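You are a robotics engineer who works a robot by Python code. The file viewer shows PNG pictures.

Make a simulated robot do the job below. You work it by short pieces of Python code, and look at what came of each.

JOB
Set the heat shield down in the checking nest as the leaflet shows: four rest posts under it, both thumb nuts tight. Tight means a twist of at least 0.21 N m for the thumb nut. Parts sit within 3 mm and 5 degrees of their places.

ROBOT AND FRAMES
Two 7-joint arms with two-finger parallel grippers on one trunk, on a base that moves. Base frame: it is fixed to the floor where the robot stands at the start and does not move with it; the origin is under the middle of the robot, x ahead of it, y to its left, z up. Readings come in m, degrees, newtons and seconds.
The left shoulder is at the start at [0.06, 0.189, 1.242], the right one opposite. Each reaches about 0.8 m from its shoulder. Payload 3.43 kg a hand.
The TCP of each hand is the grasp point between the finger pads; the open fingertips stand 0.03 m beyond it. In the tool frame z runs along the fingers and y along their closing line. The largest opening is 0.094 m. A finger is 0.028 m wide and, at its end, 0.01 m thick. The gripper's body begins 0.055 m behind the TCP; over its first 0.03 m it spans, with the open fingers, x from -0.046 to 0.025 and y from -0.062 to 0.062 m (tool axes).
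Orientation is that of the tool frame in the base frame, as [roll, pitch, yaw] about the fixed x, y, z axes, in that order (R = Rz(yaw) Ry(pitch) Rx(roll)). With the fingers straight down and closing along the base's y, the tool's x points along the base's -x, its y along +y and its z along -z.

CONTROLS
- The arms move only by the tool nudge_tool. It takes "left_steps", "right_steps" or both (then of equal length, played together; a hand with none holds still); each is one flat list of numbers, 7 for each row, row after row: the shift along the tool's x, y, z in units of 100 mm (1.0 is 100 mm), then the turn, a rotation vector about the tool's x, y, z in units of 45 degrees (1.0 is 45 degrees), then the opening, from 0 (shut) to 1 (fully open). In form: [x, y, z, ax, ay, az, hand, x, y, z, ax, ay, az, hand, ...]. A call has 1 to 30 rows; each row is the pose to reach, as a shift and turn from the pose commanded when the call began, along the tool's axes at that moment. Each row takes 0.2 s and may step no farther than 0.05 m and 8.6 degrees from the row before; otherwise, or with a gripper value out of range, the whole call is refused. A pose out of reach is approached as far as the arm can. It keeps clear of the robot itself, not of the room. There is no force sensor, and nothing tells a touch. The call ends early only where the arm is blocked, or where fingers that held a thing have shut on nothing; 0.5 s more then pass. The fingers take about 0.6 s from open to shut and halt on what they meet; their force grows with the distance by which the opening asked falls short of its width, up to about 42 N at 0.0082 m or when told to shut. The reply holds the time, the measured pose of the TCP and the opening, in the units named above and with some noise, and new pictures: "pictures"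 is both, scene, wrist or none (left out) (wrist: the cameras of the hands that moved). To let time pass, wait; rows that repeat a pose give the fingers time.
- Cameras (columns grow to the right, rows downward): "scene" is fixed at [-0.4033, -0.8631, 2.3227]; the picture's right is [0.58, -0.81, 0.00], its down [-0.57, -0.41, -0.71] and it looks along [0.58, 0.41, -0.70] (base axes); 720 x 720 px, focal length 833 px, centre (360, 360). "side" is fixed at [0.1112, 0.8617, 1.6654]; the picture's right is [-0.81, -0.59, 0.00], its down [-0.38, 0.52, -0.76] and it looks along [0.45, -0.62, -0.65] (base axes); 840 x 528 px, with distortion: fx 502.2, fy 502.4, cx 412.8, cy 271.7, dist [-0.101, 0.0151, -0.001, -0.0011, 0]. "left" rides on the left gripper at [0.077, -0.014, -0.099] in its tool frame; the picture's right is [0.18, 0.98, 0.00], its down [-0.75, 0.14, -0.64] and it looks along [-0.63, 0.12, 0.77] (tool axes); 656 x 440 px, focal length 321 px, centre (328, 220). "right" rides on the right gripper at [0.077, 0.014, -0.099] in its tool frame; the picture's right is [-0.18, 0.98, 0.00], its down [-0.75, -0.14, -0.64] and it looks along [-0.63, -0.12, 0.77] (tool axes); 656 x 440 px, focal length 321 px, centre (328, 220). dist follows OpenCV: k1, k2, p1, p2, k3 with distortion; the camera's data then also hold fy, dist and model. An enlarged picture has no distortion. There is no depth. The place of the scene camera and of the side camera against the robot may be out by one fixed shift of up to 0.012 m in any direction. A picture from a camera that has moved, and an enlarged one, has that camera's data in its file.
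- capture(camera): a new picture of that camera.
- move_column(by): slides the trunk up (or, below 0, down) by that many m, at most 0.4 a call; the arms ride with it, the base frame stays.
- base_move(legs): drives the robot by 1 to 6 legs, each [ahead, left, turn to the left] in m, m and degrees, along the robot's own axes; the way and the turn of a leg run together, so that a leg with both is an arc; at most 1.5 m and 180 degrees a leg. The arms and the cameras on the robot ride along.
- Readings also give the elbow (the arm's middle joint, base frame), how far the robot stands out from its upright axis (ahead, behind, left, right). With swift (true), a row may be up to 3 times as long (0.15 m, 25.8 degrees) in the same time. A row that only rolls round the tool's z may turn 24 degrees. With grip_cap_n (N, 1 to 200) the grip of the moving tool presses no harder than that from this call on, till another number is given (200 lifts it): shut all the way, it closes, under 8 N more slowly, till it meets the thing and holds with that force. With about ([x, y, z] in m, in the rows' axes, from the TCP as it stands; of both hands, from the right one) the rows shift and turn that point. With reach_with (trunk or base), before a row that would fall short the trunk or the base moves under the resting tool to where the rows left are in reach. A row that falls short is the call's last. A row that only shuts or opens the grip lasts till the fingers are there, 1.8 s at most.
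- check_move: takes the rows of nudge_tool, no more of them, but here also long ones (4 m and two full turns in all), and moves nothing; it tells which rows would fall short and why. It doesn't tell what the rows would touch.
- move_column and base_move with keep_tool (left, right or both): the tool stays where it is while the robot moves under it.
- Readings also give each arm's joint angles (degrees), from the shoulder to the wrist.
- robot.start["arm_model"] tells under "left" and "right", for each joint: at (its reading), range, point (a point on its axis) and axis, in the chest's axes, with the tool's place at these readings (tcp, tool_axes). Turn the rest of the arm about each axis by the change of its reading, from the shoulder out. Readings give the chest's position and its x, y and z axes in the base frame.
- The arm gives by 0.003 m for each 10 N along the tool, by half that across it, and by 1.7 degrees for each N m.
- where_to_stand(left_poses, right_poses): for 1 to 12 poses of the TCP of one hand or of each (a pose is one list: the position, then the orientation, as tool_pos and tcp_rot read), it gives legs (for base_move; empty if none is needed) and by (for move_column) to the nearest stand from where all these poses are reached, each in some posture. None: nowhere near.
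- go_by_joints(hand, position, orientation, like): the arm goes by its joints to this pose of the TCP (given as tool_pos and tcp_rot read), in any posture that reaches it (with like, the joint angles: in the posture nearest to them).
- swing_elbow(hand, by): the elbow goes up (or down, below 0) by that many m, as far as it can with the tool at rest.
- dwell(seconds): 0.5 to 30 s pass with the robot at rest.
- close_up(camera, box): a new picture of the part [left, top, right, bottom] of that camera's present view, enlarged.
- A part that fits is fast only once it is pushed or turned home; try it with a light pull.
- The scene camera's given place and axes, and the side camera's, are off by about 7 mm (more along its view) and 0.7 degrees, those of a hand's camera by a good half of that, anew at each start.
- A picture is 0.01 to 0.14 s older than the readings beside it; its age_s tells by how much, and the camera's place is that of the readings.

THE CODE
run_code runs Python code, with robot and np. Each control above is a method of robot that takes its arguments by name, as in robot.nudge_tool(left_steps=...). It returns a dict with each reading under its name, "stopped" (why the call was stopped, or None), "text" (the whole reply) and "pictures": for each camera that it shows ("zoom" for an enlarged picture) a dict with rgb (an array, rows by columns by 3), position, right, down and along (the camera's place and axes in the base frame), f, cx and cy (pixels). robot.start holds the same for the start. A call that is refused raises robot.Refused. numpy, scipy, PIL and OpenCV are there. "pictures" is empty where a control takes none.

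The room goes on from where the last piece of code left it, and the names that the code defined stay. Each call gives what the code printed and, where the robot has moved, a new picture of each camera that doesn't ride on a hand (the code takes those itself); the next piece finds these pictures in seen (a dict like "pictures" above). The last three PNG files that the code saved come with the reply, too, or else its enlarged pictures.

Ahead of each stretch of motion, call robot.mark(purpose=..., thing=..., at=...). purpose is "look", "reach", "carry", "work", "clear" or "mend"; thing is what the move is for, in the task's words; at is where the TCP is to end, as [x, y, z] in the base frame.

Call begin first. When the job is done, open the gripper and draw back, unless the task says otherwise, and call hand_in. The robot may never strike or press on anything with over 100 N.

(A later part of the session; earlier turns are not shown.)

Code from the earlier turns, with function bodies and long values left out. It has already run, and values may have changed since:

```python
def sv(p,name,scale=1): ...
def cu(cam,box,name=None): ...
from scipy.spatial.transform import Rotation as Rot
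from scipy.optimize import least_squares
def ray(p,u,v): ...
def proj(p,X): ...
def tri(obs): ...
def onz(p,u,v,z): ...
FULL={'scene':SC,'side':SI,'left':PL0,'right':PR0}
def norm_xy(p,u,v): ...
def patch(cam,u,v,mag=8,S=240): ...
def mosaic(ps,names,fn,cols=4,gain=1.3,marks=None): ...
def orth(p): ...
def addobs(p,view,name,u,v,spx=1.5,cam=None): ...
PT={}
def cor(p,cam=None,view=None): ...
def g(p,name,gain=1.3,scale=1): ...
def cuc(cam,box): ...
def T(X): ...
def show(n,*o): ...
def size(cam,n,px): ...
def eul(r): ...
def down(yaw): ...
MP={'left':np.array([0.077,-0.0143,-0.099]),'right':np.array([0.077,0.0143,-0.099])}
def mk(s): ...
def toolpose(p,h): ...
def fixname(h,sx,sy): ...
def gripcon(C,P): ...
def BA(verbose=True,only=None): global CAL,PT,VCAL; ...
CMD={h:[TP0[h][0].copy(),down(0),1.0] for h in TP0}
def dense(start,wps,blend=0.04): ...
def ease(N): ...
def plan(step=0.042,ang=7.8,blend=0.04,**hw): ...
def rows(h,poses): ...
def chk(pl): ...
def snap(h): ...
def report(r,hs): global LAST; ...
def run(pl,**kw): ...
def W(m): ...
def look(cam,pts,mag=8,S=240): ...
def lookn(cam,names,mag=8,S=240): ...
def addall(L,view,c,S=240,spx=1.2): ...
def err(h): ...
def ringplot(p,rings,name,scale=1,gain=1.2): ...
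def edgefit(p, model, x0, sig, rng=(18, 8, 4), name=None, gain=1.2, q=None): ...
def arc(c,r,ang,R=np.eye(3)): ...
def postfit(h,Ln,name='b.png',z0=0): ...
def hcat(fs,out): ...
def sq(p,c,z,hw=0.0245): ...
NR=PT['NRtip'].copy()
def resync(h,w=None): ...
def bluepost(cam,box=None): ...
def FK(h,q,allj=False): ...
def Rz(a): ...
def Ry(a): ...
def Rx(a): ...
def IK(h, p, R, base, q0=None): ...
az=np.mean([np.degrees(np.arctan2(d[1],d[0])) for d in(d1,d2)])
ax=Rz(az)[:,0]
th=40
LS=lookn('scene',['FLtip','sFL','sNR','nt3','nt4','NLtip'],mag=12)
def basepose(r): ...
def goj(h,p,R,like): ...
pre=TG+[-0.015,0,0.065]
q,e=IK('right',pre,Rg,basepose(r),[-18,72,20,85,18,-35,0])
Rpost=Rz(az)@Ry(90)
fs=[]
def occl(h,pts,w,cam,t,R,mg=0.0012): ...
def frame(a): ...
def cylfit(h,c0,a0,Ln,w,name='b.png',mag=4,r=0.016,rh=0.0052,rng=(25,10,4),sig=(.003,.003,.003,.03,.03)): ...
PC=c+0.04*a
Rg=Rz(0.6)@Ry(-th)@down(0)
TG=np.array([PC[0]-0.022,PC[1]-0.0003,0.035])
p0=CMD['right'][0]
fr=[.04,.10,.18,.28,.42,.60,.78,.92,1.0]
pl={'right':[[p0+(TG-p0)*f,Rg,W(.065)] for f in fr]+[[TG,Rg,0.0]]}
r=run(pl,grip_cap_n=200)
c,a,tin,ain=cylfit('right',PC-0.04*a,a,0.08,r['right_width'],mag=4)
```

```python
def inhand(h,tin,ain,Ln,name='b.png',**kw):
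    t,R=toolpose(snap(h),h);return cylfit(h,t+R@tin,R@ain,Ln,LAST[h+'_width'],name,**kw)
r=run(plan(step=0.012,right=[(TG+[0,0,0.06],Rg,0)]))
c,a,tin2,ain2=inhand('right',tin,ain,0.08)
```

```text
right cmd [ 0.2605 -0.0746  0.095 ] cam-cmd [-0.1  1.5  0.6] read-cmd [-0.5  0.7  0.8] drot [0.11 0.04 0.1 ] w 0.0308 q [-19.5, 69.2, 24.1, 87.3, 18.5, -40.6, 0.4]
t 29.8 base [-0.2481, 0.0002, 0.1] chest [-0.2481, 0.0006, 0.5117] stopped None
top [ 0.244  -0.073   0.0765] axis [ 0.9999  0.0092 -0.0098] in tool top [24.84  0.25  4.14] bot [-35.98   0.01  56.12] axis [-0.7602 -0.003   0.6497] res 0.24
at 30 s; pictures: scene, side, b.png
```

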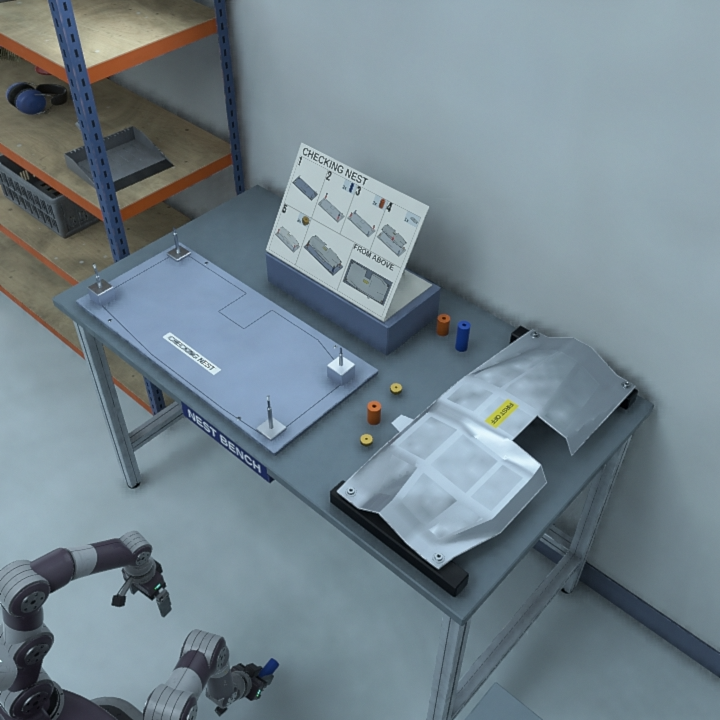

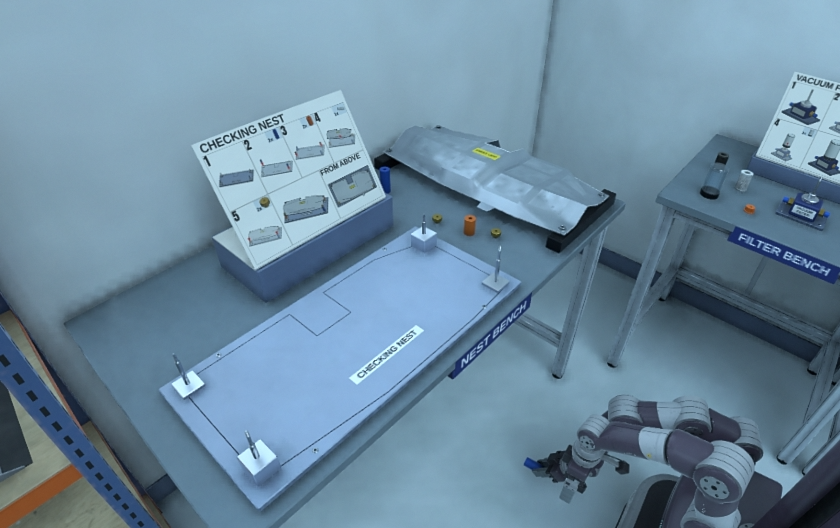

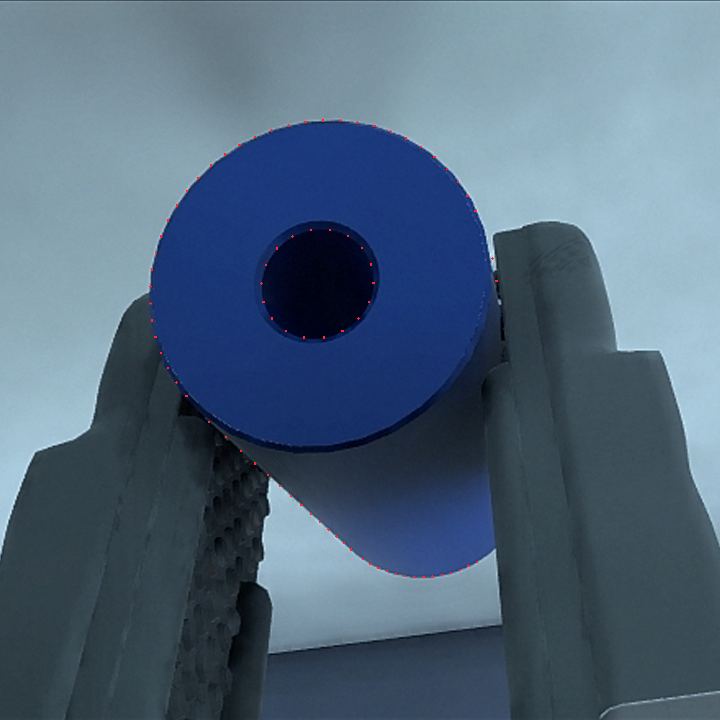

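```python
tin,ain=tin2,ain2
def upright(Rn,ain):
    a=Rn@ain;v=np.cross(a,[0,0,-1]);return Rot.from_rotvec(v).as_matrix()@Rn
Rp=upright(Rz(66+180)@Ry(90)@Ry(-th)@down(0),ain)
bin_=tin+0.08*ain
over=NR+[0,0,0.045]-Rp@bin_;print(over)
q0=np.array(LAST['right_joint angles'])
q1,e=IK('right',over,Rp,(0.0,0,0,1.242),[-5,35,20,103,98,43,25]);print(q1,e)
print(IK('right',over-[0,0,.155],Rp,(0.0,0,0,1.242),q1))
for f in np.linspace(0,1,9):
    t,R=FK('right',q0+(q1-q0)*f);t=t+[-0.248,0,0.512];print(round(f,2),t,t+R@bin_,t+R@MP['right'])
```

```text
[ 0.4804 -0.0091  1.0909]
[ -5.8246  29.6077  19.0994 108.3241  98.2732  41.7594  30.3743] 3.871249127588167e-05
(array([ -5.848 ,  52.191 ,  28.1571,  92.0384, 113.7692,  46.0523,   9.0306]), 0.00022419733533827525)
0.0 [ 0.2605 -0.0738  0.0977] [ 0.3241 -0.073   0.0779] [ 0.1376 -0.061   0.1239]
0.12 [ 0.2517 -0.0984  0.1115] [ 0.3107 -0.1116  0.0834] [ 0.1402 -0.0581  0.1548]
0.25 [ 0.2369 -0.1106  0.1284] [ 0.2872 -0.1343  0.0916] [ 0.1446 -0.0499  0.1895]
0.38 [ 0.2208 -0.1097  0.1491] [ 0.26   -0.1388  0.1037] [ 0.1527 -0.0387  0.2282]
0.5 [ 0.208  -0.097   0.1751] [ 0.2355 -0.1257  0.1217] [ 0.1652 -0.0275  0.2714]
0.62 [ 0.2019 -0.0757  0.2081] [ 0.2191 -0.0984  0.1478] [ 0.1816 -0.0193  0.3192]
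0.75 [ 0.2042 -0.0504  0.2495] [ 0.2142 -0.0623  0.1847] [ 0.2002 -0.0171  0.3712]
0.88 [ 0.2147 -0.0266  0.3004] [ 0.2214 -0.0243  0.2342] [ 0.2184 -0.0229  0.4266]
1.0 [ 0.2309 -0.0091  0.3609] [0.2389 0.0084 0.2971] [ 0.2333 -0.0378  0.4838]
at 30 s; pictures: none, as the robot has not moved
```

```python
robot.mark(purpose='mend',thing='blue rest post',at=[float(x) for x in over])
r=goj('right',over+[-0.248,0,-0.73],Rp,q1)
def held(h,r,w=0.025): 
    assert not r['stopped'],r['text']
    assert r[h+'_width']>w,r['text']
held('right',r)
for by in(0.4,0.33):
    r=robot.move_column(by=by);held('right',r)
LAST=r;print(r['right_tool_pos'])
c,a,tin2,ain2=inhand('right',tin,ain,0.08)
assert np.linalg.norm(tin2-tin)<0.003
r=robot.base_move(legs=[[0.248,0,0]]);held('right',r);LAST=r;print(r['text'])
c,a,tin2,ain2=inhand('right',tin,ain,0.08)
print(resync('right'));resync('left')
sv(FULL['right'],'a.png',1.5)
```

```text
Traceback (most recent call last):
  File "code37", line 3, in <module>
    r=goj('right',over+[-0.248,0,-0.73],Rp,q1)
  File "code32", line 6, in goj
    r=robot.go_by_joints(hand=h,position=[float(x) for x in p],orientation=[float(x) for x in Rot.from_matrix(R).as_euler('xyz',degrees=True)],like=[float(x) for x in like])
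Refused: it found no way there; nothing moved
at 30 s; pictures: scene, side
```

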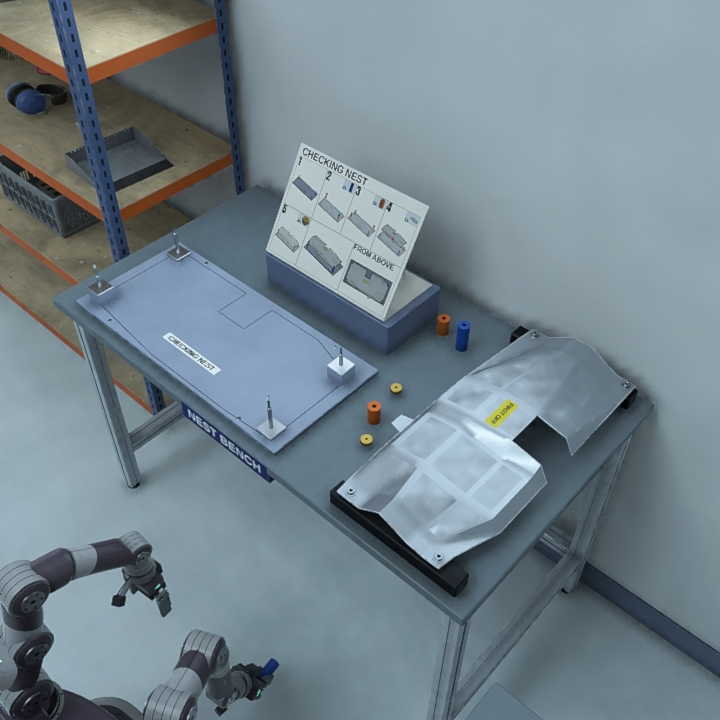

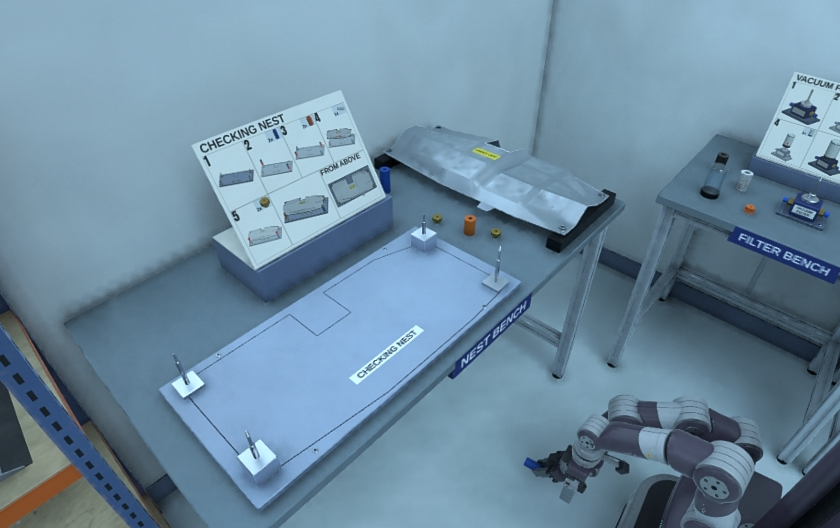

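```python
tgt=over+[-0.248,0,-0.73]
pl=plan(right=[(tgt,Rp,0)]);chk(pl)
wp=[]
for f in np.linspace(0,1,9)[1:]:
    t,R=FK('right',q0+(q1-q0)*f);wp.append((t+[-0.248,0,0.512],R,0))
wp[-1]=(tgt,Rp,0)
pl2=plan(right=wp);chk(pl2)
def simq(h,poses,base,q,every=3):
    q=np.array(q,float)
    for i,(p,R,w) in enumerate(poses):
        q,e=IK(h,p,R,base,q)
        if i%every==0 or i==len(poses)-1 or e>.5: print(i,np.round(q).astype(int),round(e,2))
    return q
simq('right',pl['right'],basepose(LAST),q0);simq('right',pl2['right'],basepose(LAST),q0)
```

```text
20 rows: every row is in reach
21 rows: every row is in reach
0 [-19  68  24  88  18 -40   2] 0.0
3 [-18  59  23  93  13 -27  23] 0.0
6 [-16  52  19  98 -11 -16  64] 0.0
9 [-13  55   1 111 -58 -16 128] 0.0
12 [-10  52  -6 116 -82 -24 170] 0.0
13 [ -9  54 -12 121 -78 -28 172] 4.56
14 [ -8  52 -12 124 -72 -31 172] 11.43
15 [ -8  51 -12 127 -66 -35 172] 18.82
16 [ -8  49 -12 130 -60 -39 172] 26.84
17 [ -8  48 -12 134 -54 -44 172] 35.61
18 [ -8  47 -12 136 -50 -47 172] 41.83
19 [ -9  47 -12 137 -48 -48 172] 44.52
0 [-19  69  24  88  20 -40   1] 0.0
3 [-17  63  22  92  30 -28   6] 0.0
6 [-15  58  19  97  41 -15  13] 0.0
9 [-13  50  22  98  49  -1  23] 0.0
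12 [-11  39  29  95  63  13  26] 0.0
15 [-8 31 32 97 77 25 29] 0.0
18 [-6 24 32 99 91 38 33] 0.0
20 [ -6  22  33 100  95  41  34] 0.0
at 30 s; pictures: scene, side
```

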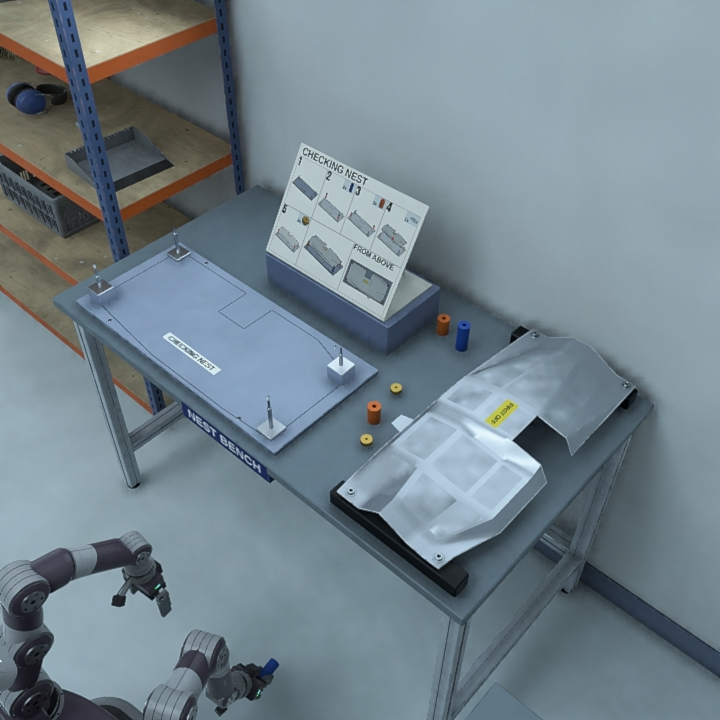

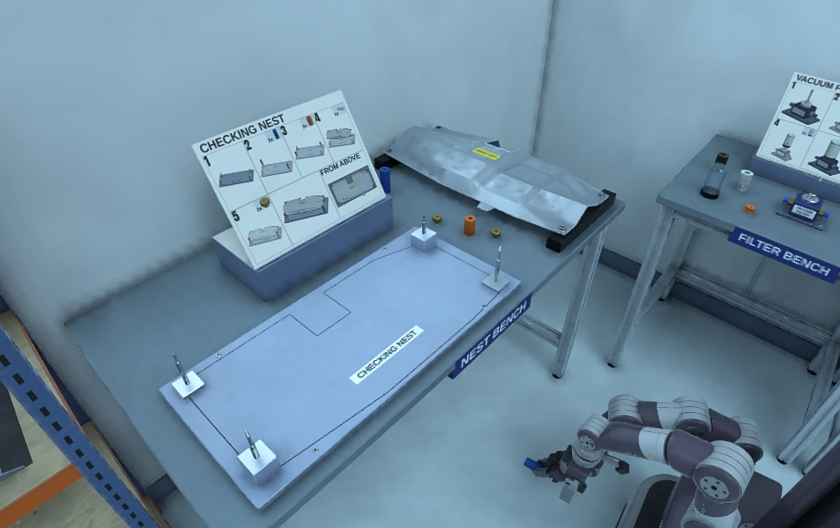

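```python
assert chk({'right':pl2['right']+[[tgt-[0,0,z],Rp,0] for z in(.04,.08,.12,.156)]})
r=run(pl2)
def held(h,r,w=0.025): 
    assert not r['stopped'],r['text']
    assert r[h+'_width']>w,r['text']
held('right',r)
c,a,tin2,ain2=inhand('right',tin,ain,0.08)
for by in(0.4,0.33):
    r=robot.move_column(by=by);held('right',r)
LAST=r;print(r['right_tool_pos'])
c,a,tin2,ain2=inhand('right',tin,ain,0.08)
assert np.linalg.norm(tin2-tin)<0.003 and (c+a*.08)[2]>1.01
r=robot.base_move(legs=[[0.248,0,0]]);held('right',r);LAST=r;print(r['text'])
c,a,tin2,ain2=inhand('right',tin,ain,0.08)
print(resync('right'));resync('left')
sv(FULL['right'],'a.png',1.5)
```

```text
25 rows: every row is in reach
right cmd [ 0.2324 -0.0091  0.3609] cam-cmd [ 0.2 -1.1  1.6] read-cmd [ 0.6 -0.6  0.1] drot [-0.06 -0.05  0.07] w 0.0308 q [-6.0, 22.9, 31.1, 100.2, 95.1, 41.4, 34.5]
t 34.6 base [-0.2481, 0.0002, 0.1] chest [-0.2482, 0.0005, 0.5117] stopped None
top [0.2405 0.0074 0.3786] axis [ 0.0034 -0.0018 -1.    ] in tool top [24.78  0.17  4.19] bot [-36.02   0.13  56.19] axis [-0.7599 -0.0004  0.65  ] res 0.23
[0.2343, -0.0088, 1.0896]
top [0.2421 0.0096 1.1071] axis [ 0.0027 -0.0015 -1.    ] in tool top [24.8   0.18  4.16] bot [-35.99   0.15  56.16] axis [-0.7598 -0.0004  0.6501] res 0.25
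clock: 46.4
left_tool_pos: [0.3908, 0.1385, 1.2178]
left_tcp_rot: [-180.0, -0.2, -179.8]
left_width: 0.0941
left_joint angles: [-9.0, 16.7, -12.6, 120.9, 0.0, 55.0, 9.0]
left_elbow: [0.149, 0.1748, 1.5472]
right_tool_pos: [0.4829, -0.0065, 1.0907]
right_tcp_rot: [179.9, -49.4, 66.4]
right_width: 0.0308
right_joint angles: [-6.0, 21.8, 33.3, 98.7, 94.7, 41.3, 35.1]
right_elbow: [0.265, -0.1651, 1.4522]
trunk travel left (down, up): [-0.814, 0.176]
robot x, y, heading: [-0.0047, -0.0035, 0.2]
stands out: [0.521, 0.23, 0.264, 0.261]
chest position: [0.002, 0.0001, 1.242]
chest axes: [[1.0, 0.0028, -0.003], [-0.0028, 1.0, -0.0001], [0.003, 0.0001, 1.0]]
top [0.4914 0.0115 1.1065] axis [ 0.0021 -0.0035 -1.    ] in tool top [24.82  0.18  4.13] bot [-35.99   0.21  56.11] axis [-0.7601  0.0004  0.6498] res 0.27
(array([ 0.4835, -0.0061,  1.0903]), array([[ 0.2605,  0.9153,  0.3074],
       [ 0.5973, -0.4029,  0.6935],
       [ 0.7586,  0.003 , -0.6516]]))
at 46 s; pictures: scene, side, b.png, a.png
```

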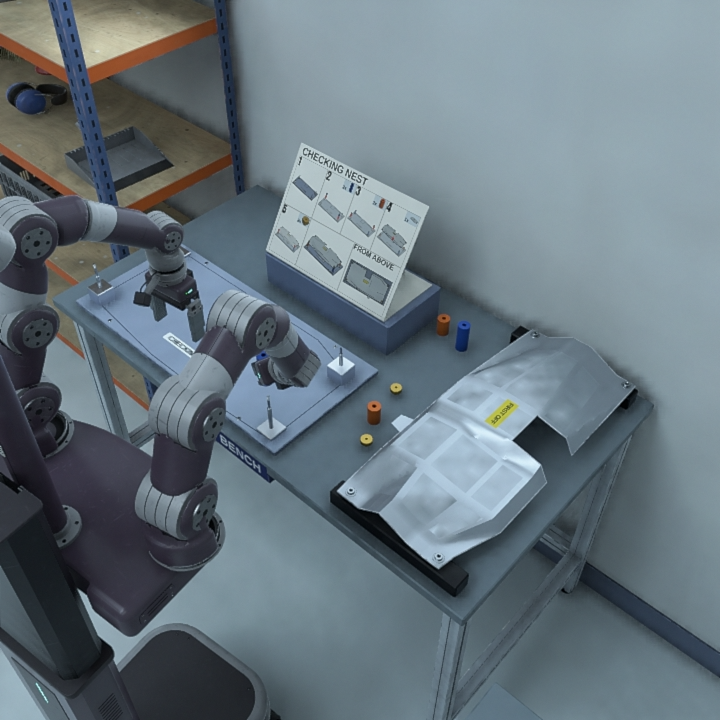

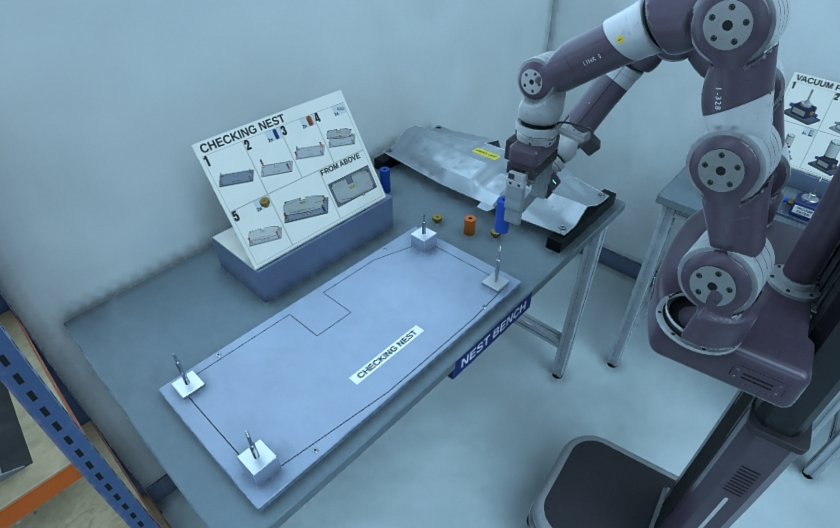

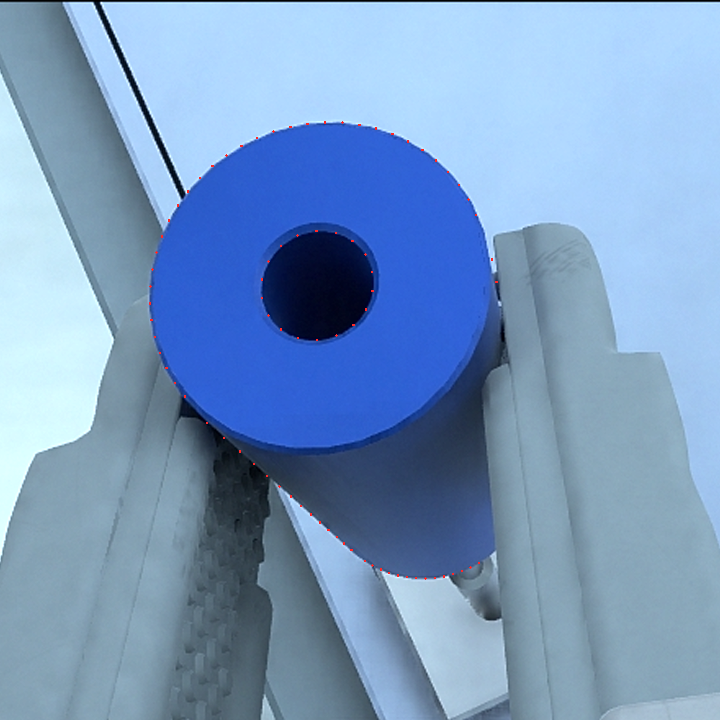

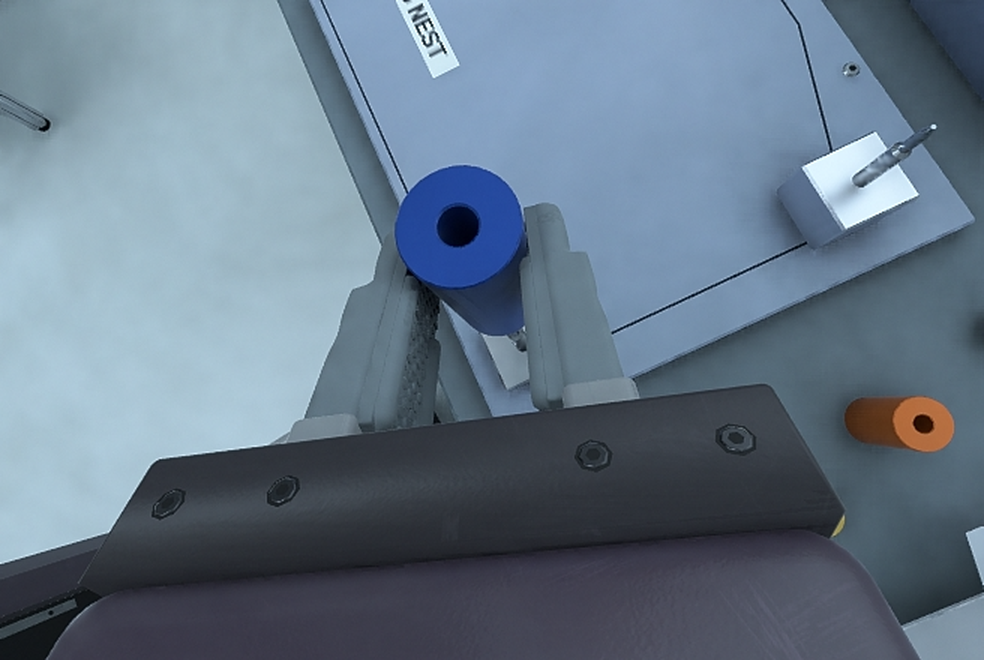

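```python
def basepose(r): 
    c=r['chest position'];a=r['chest axes'][0];return (c[0]-0.0015*a[0],c[1]-0.0015*a[1],float(np.degrees(np.arctan2(a[1],a[0]))),c[2])
tin,ain=tin2,ain2;bin_=tin+.08*ain
Rp=upright(CMD['right'][1],ain)
robot.mark(purpose='carry',thing='blue rest post',at=[float(x) for x in np.r_[NR[:2],.8735]-Rp@bin_])
r=run(plan(step=0.02,right=[(NR+[0,0,0.006]-Rp@bin_,Rp,0)]))
def studcheck(h,n,tin,ain,Ln,lm=()):
    c,a,ti,ai=inhand(h,tin,ain,Ln);b=c+a*Ln;print('bottom-tip mm',np.round((b-PT[n])*1000,1))
    fs=[]
    for cam in('scene','side'):
        p=look(cam,[PT[n]-[0,0,0.005]],mag=10,S=400)[0];ringplot(p,[(b,.016),(PT[n]-[0,0,.012],.003),(np.r_[PT[n][:2],.938],.0048)],cam+'_.png');fs.append(cam+'_.png')
    hcat(fs,'a.png');L=lookn(h,lm,mag=5)
    if L: mosaic(list(L.values()),list(L),'c.png',5)
    return ti,ai,b,L
tin,ain,b,L=studcheck('right','NRtip',tin,ain,.08,['FRtip','sFR','O1','sNR','N1'])
```

```text
right cmd [ 0.4805 -0.0091  1.0519] cam-cmd [-2.5 -0.4  1. ] read-cmd [-3.1 -0.7 -1. ] drot [-0.15 -0.14  0.02] w 0.0308 q [-5.6, 25.6, 37.7, 95.6, 100.1, 42.1, 27.4]
t 48.2 base [-0.0048, -0.0035, 0.2] chest [-0.0001, -0.0006, 1.2426] stopped None
top [0.4859 0.008  1.0691] axis [ 0.0027 -0.002  -1.    ] in tool top [24.85  0.2   4.05] bot [-35.92   0.22  56.08] axis [-0.7597  0.0003  0.6503] res 0.25
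bottom-tip mm [-2.3 -0.6  7. ]
at 48 s; pictures: scene, side, b.png, a.png, c.png
```

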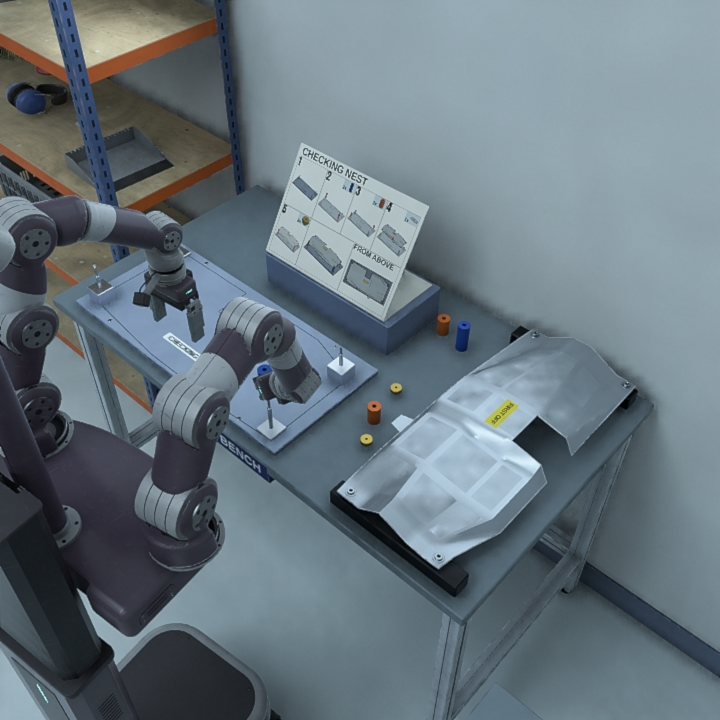

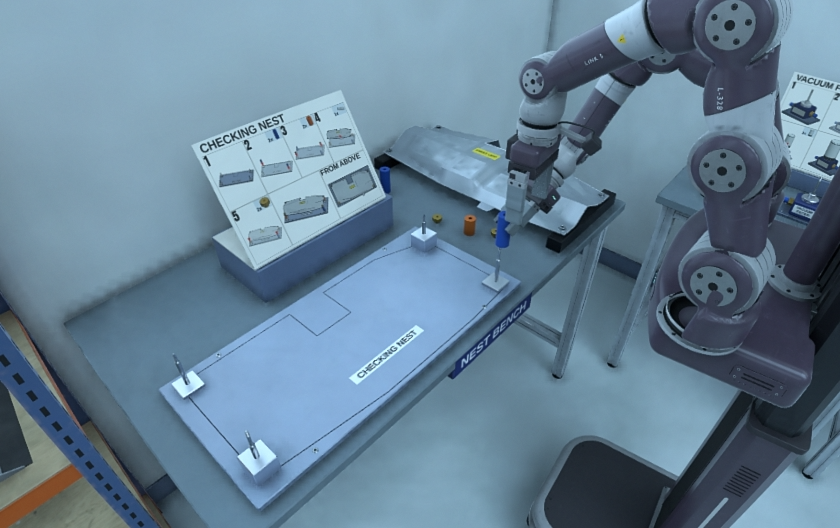

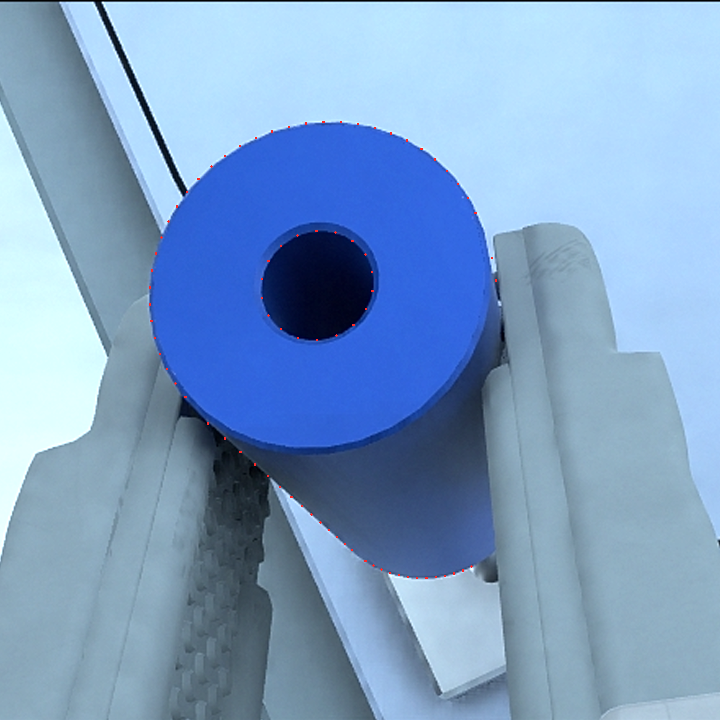

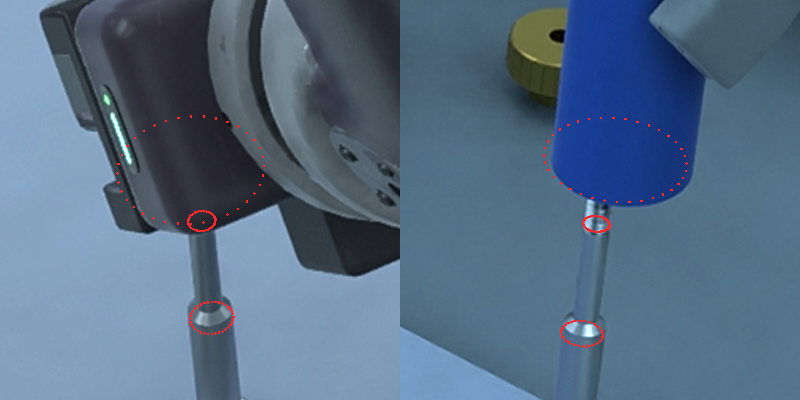

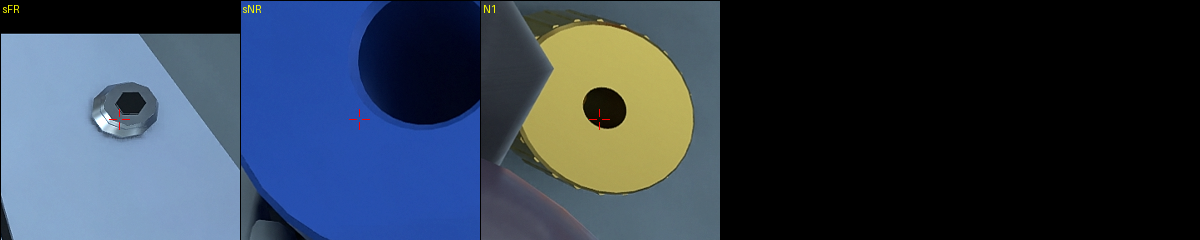

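```python
def solve_off(h,clicks,rs=0.0015):
    # clicks: (patch,X,u,v) in the hand camera; returns the true-minus-reported shift and turn of the tool
    t,R=toolpose(FULL[h],h)
    def f(x):
        r=[]
        for p,X,u,v in clicks:
            Xr=t+Rot.from_rotvec(-x[3:]).apply(np.array(X)-t-x[:3]);r+=list((proj(cor(p),Xr)-[u,v])/(p['f']*0.001))
        return np.r_[r,x[:3]/[.004,.004,.0015],x[3:]/rs]
    s=least_squares(f,np.zeros(6),x_scale=1e-3);print('offset mm',np.round(s.x[:3]*1000,1),'deg',np.round(np.degrees(s.x[3:]),2),'res',np.round(s.fun[:-6],1));return s.x
def clk_(L,c,S=240): return [(L[n],PT[n],u%S,v%S) for n,(u,v) in c.items()]
x=solve_off('right',clk_(L,{'sFR':(130.5,103.5),'N1':(604.5,107.5)}))
t,R=toolpose(FULL['right'],'right');bb=b+x[:3];tp=t+R@tin+x[:3];print((bb-NR)*1000)
fs=[]
for cam in('scene','side'):
    p=look(cam,[tp if cam=='scene' else (bb+tp)/2],mag=10,S=520)[0];ringplot(p,[(bb,.016),(tp,.016),(tp,.0055)],cam+'_.png');fs.append(cam+'_.png')
hcat(fs,'a.png')
LL=lookn('left',['NRtip','sNR','sNL','nt1','nt3','nt4','sFR'],mag=5);mosaic(list(LL.values()),list(LL),'c.png',4)
```

```text
offset mm [-1.7 -1.7 -1.1] deg [-0.05  0.06  0.1 ] res [-0.7  0.1  0.6 -0. ]
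[-3.998  -2.3067  5.9456]
at 48 s; pictures: a.png, c.png
```

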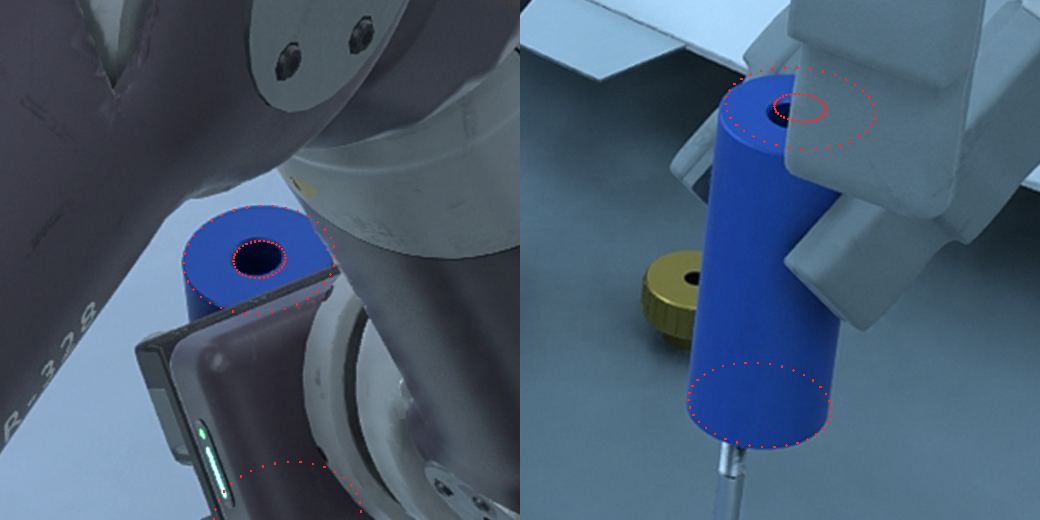

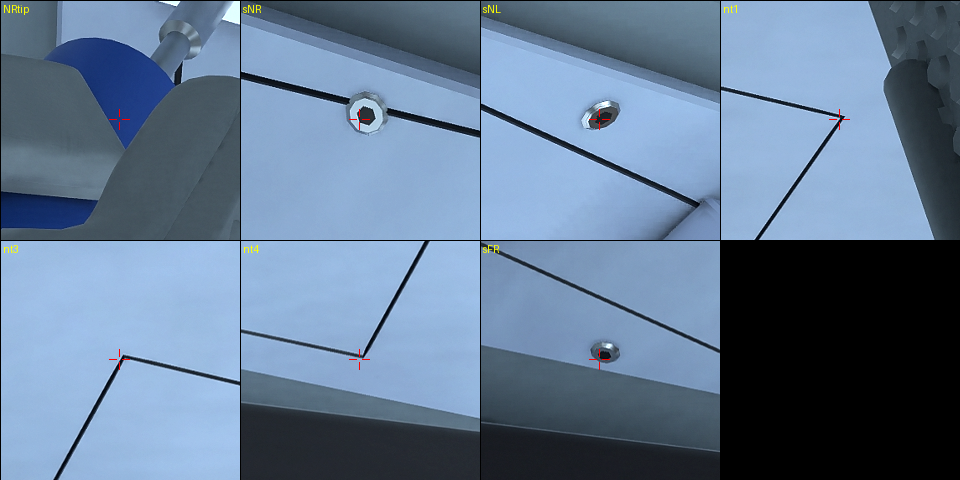

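```python
p0=CMD['right'][0];d=np.array([0.0038,0.0022,0])
r=run({'right':[[p0+d*f+[0,0,-z],Rp,0] for f,z in((.7,.0005),(1,.002),(1,.005),(1,.010),(1,.017),(1,.025),(1,.032))]})
c,a,tin,ain=inhand('right',tin,ain,.08)
def extfit(tp,a,Ln,name='a.png',cams=('scene','side'),mag=10):
    fs=[];out={}
    for cam in cams:
        p=look(cam,[tp+a*Ln*.6],mag=mag,S=600)[0];ringplot(p,[(tp+a*Ln,.016),(tp,.016),(tp,.0055)],cam+'_.png');fs.append(cam+'_.png');out[cam]=p
    hcat(fs,name);return out
print('est',(c+x[:3]+a*.08-NR)*1000)
E=extfit(np.r_[NR[:2],c[2]+x[2]],np.array([0,0,-1.]),.08)
```

```text
right cmd [ 0.4843 -0.0069  1.0199] cam-cmd [-2.9 -0.2  0.6] read-cmd [-2.8  0.1 -0.8] drot [-0.15 -0.    0.03] w 0.0308 q [-5.9, 30.5, 40.0, 91.2, 103.3, 42.5, 23.4]
t 50.0 base [-0.0048, -0.0035, 0.2] chest [-0.0, -0.0006, 1.2426] stopped None
top [0.4893 0.0104 1.0367] axis [ 0.0008 -0.0029 -1.    ] in tool top [24.85  0.19  4.06] bot [-35.97   0.28  56.04] axis [-0.7601  0.0012  0.6498] res 0.26
est [ -0.7092   0.0383 -26.4731]
at 50 s; pictures: scene, side, b.png, a.png
```

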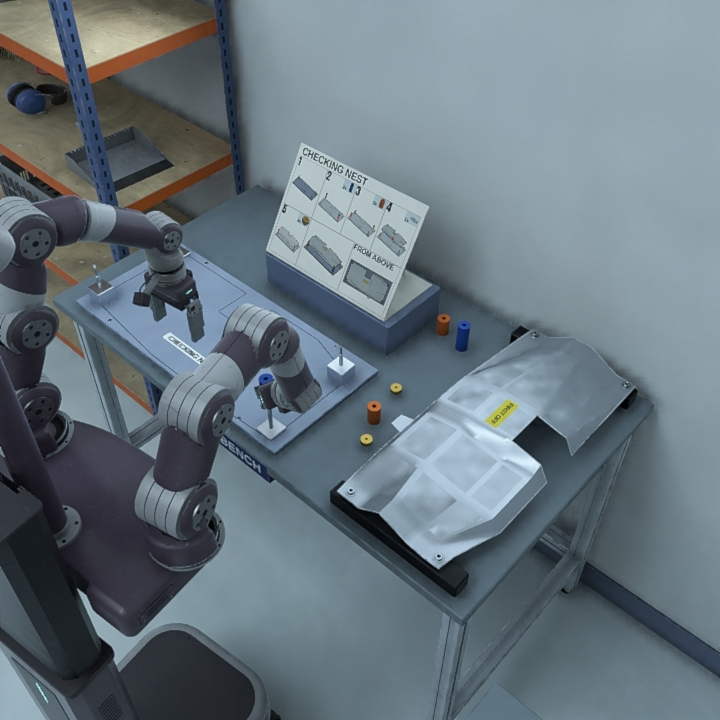

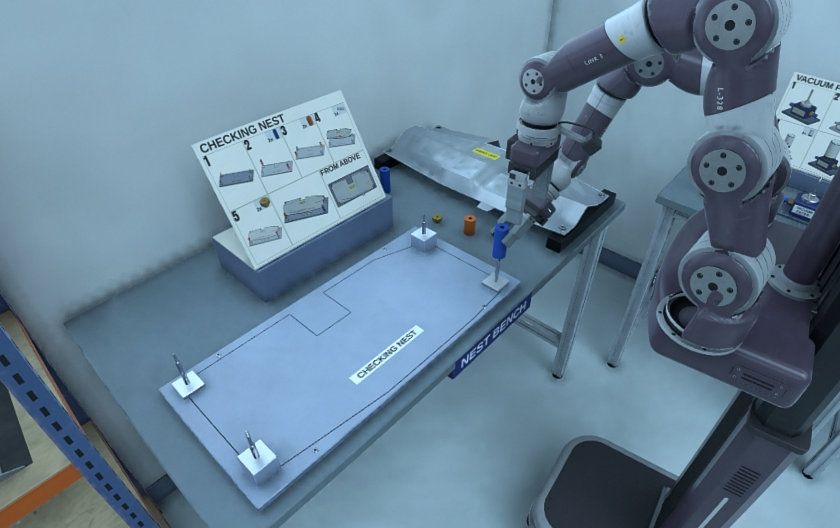

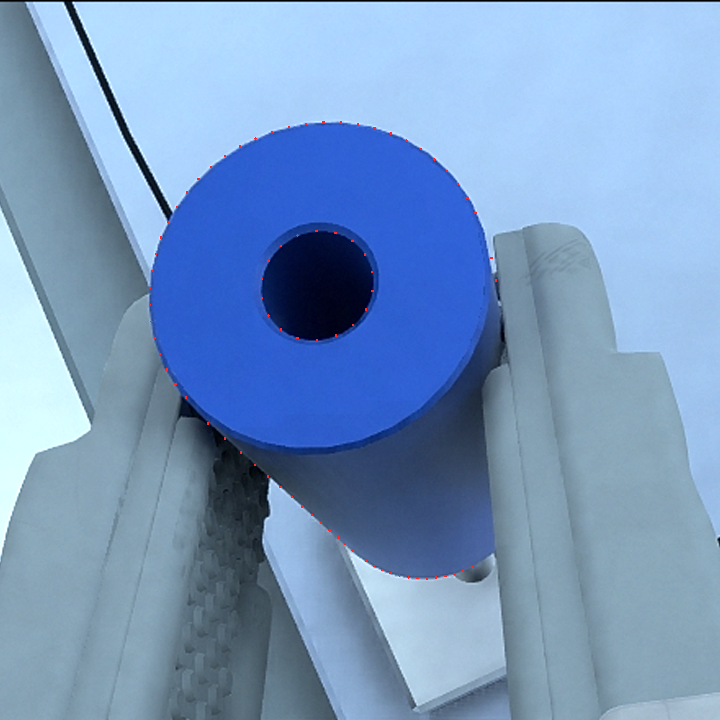

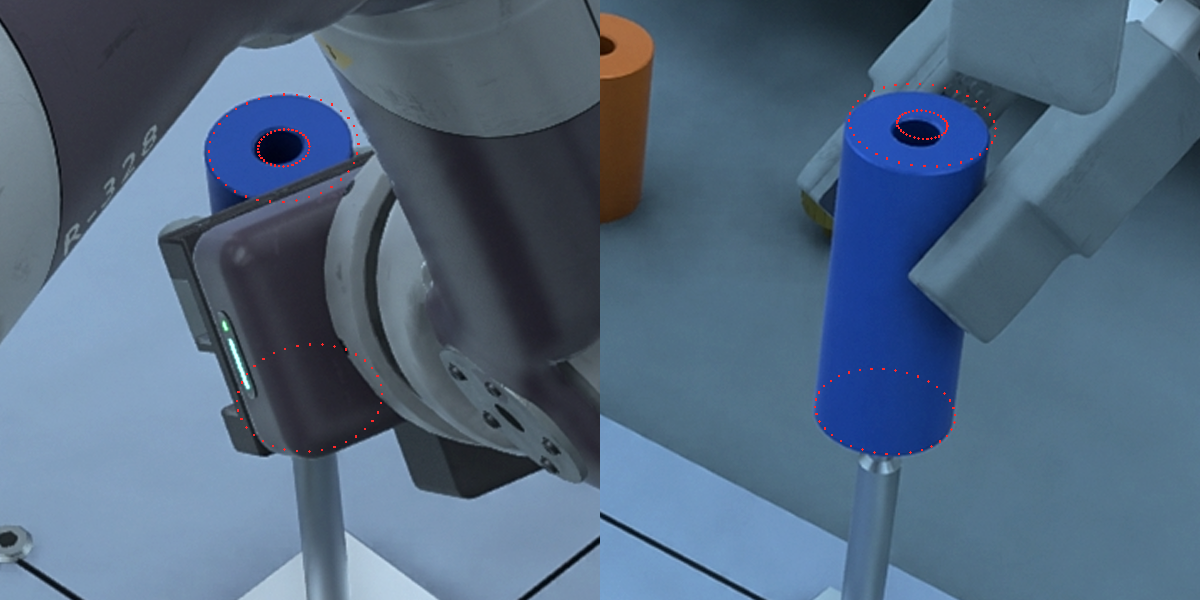

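```python
bin_=tin+.08*ain;b0=CMD['right'][0]+Rp@bin_;Rp2=Rx(0.5)@Rp
zs=[.005,.011,.018,.027,.038,.050,.062,.072,.079,.083,.085]
r=run({'right':[[b0+[0.0002,0,-z]-Rp2@bin_,Rp2,0] for z in zs]})
c,a,tin,ain=inhand('right',tin,ain,.08)
E=extfit(np.r_[NR[:2],.953],np.array([0,0,-1.]),.08)
```

```text
right cmd [ 0.4845 -0.0075  0.9348] cam-cmd [-3.3 -1.6  4.5] read-cmd [-3.6 -2.   4.8] drot [ 0.13 -0.21  0.15] w 0.0308 q [-5.4, 44.0, 44.0, 79.8, 109.0, 45.2, 15.1]
t 52.5 base [-0.0048, -0.0035, 0.2] chest [-0.0018, 0.0001, 1.2415] stopped None
top [0.489  0.0081 0.956 ] axis [ 0.0051  0.0107 -0.9999] in tool top [24.98  0.26  3.74] bot [-35.81   0.4   55.75] axis [-0.7599  0.0018  0.65  ] res 0.31
at 53 s; pictures: scene, side, b.png, a.png
```

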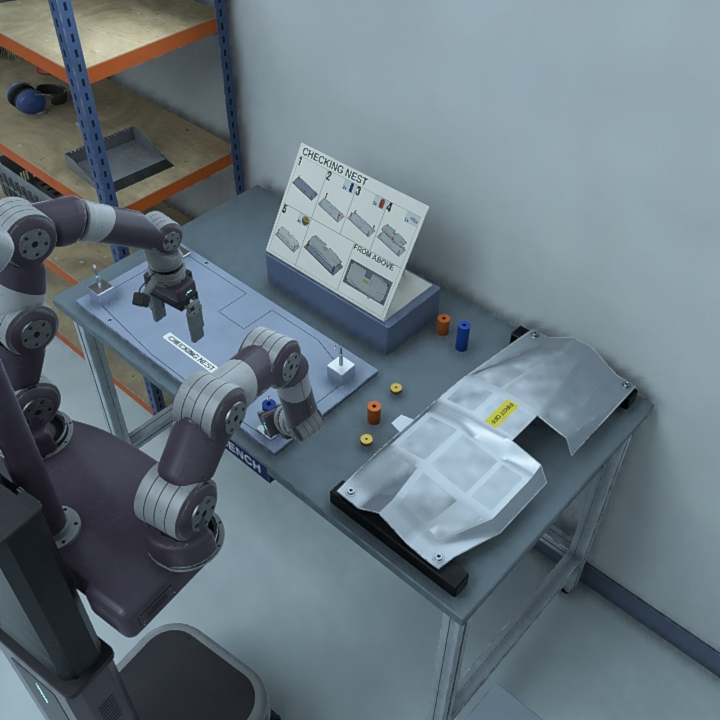

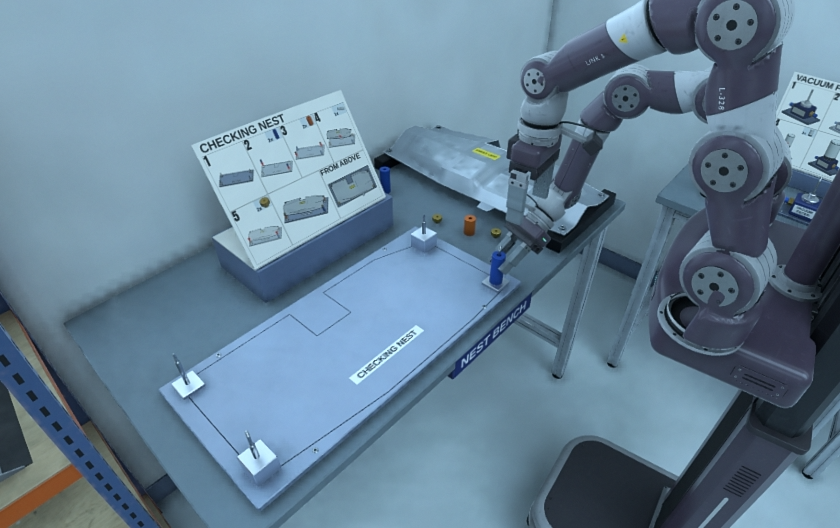

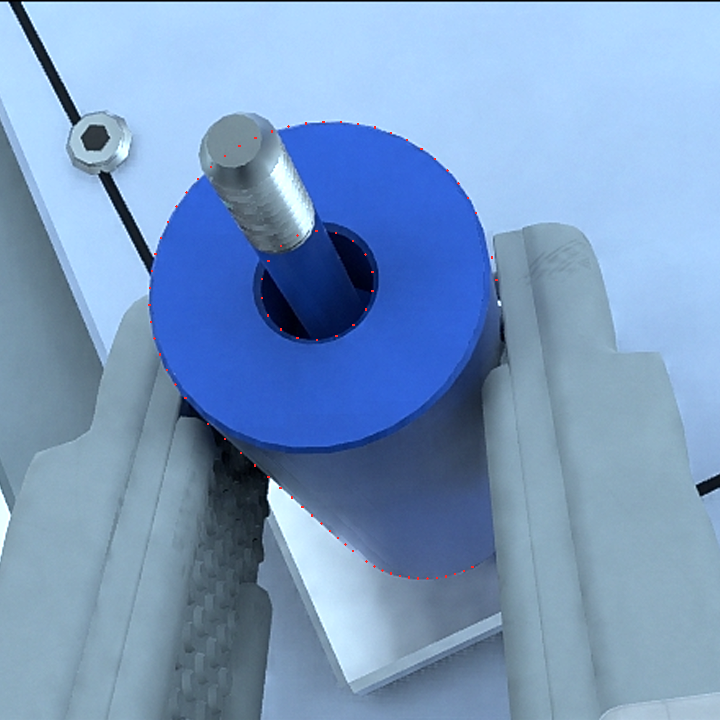

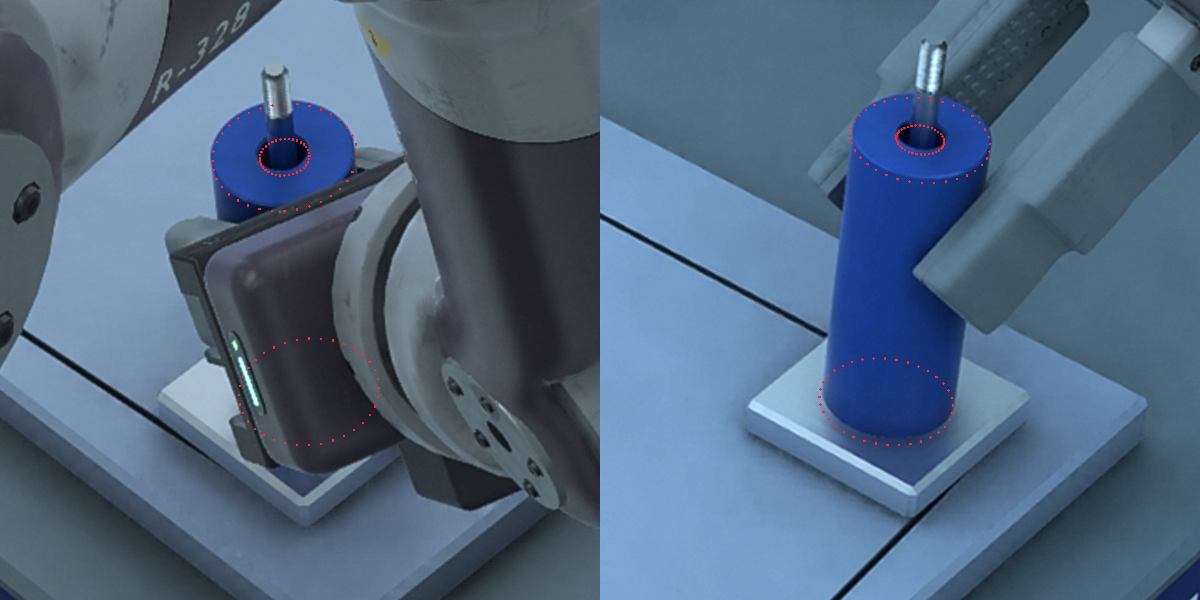

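```python
BA(only=['FLtip','NLtip','B2','O2'])
eU=(PT['sFR']-PT['sNR'])+(PT['sFL']-PT['sNL']);eU[2]=0;eU/=np.linalg.norm(eU);eV=np.array([-eU[1],eU[0],0]);YT=np.degrees(np.arctan2(eU[1],eU[0]));ORG=PT['bNL']*[1,1,0];print(YT)
def T(X): d=np.array(X)-ORG;return np.array([d@eU,d@eV,X[2]])
def Wd(u,v,z=0): return ORG+u*eU+v*eV+[0,0,z]
def lean(azw,t): return Rz(azw)@Ry(-t)@down(0)
p0,R0,_=CMD['right'];park=np.array([0.43,-0.24,1.08]);Rpark=lean(20,10)
robot.mark(purpose='clear',thing='blue rest post',at=[float(x) for x in park])
p1=p0+[0,0,0.003]
sv_=CMD['right'];CMD['right']=[p1,R0,W(.058)]
pl=plan(right=[(p1-R0[:,2]*0.075,R0,W(.058)),(park,Rpark,W(.058))]);CMD['right']=sv_
pl['right']=[[p1,R0,0],[p1,R0,W(.058)]]+pl['right']
simq('right',pl['right'],basepose(LAST),LAST['right_joint angles'],4)
if chk(pl): r=run(pl)
E=extfit(np.r_[NR[:2],.954],np.array([0,0,-1.]),.08)
```

```text
scene [  5.8   -0.57 -10.69] [-0.23  0.23 -0.36] sd [1.3 1.2 1.1] [0.04 0.05 0.03]
side [ 5.28  0.01 -6.17] [ 0.41 -0.43  0.2 ] sd [0.7 0.6 1.1] [0.03 0.04 0.03]
left [-3.61  0.15 -3.24] [-0.2   0.33 -0.11] sd [0.1 0.4 0.6] [0.07 0.05 0.04]
right [ 3.64 -0.19 -2.86] [-0.32  0.16  0.19] sd [0.1 0.4 0.5] [0.08 0.05 0.04]
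B2 [ 0.9934 -0.1963  0.9301] [0.8 0.7 0.7]
FLtip [0.8312 0.6405 0.9641] [0.8 0.8 0.7]
NLtip [0.577  0.6702 0.9819] [0.5 0.8 0.7]
O2 [ 1.0147 -0.1271  0.9001] [1.1 0.8 0.8]
rms 0.46617393130389717 [('scene0', 'g_right_-1_1', array([ 0.9, -3.5]))]
-6.493584588952173
0 [ -6  45  43  79 108  45  16] 0.0
4 [ 3 34 43 90 99 47 16] 0.0
8 [ 7 32 37 90 71 45 11] 0.0
12 [ 9 29 33 90 47 43  2] 0.0
16 [  9  23  32  92  30  40 -12] 0.0
20 [ 10  14  34  97  16  32 -30] 0.0
23 [ 11  10  36 100  12  26 -41] 0.0
24 rows: every row is in reach
right cmd [ 0.43 -0.24  1.08] cam-cmd [-2.5 -1.8  1.4] read-cmd [-2.4 -3.4  1.2] drot [ 0.01 -0.32 -0.04] w 0.0581 q [11.4, 7.9, 37.1, 100.9, 12.1, 25.8, -41.8]
t 57.9 base [-0.0048, -0.0035, 0.2] chest [0.0008, -0.0004, 1.2428] stopped None
at 58 s; pictures: scene, side, a.png
```

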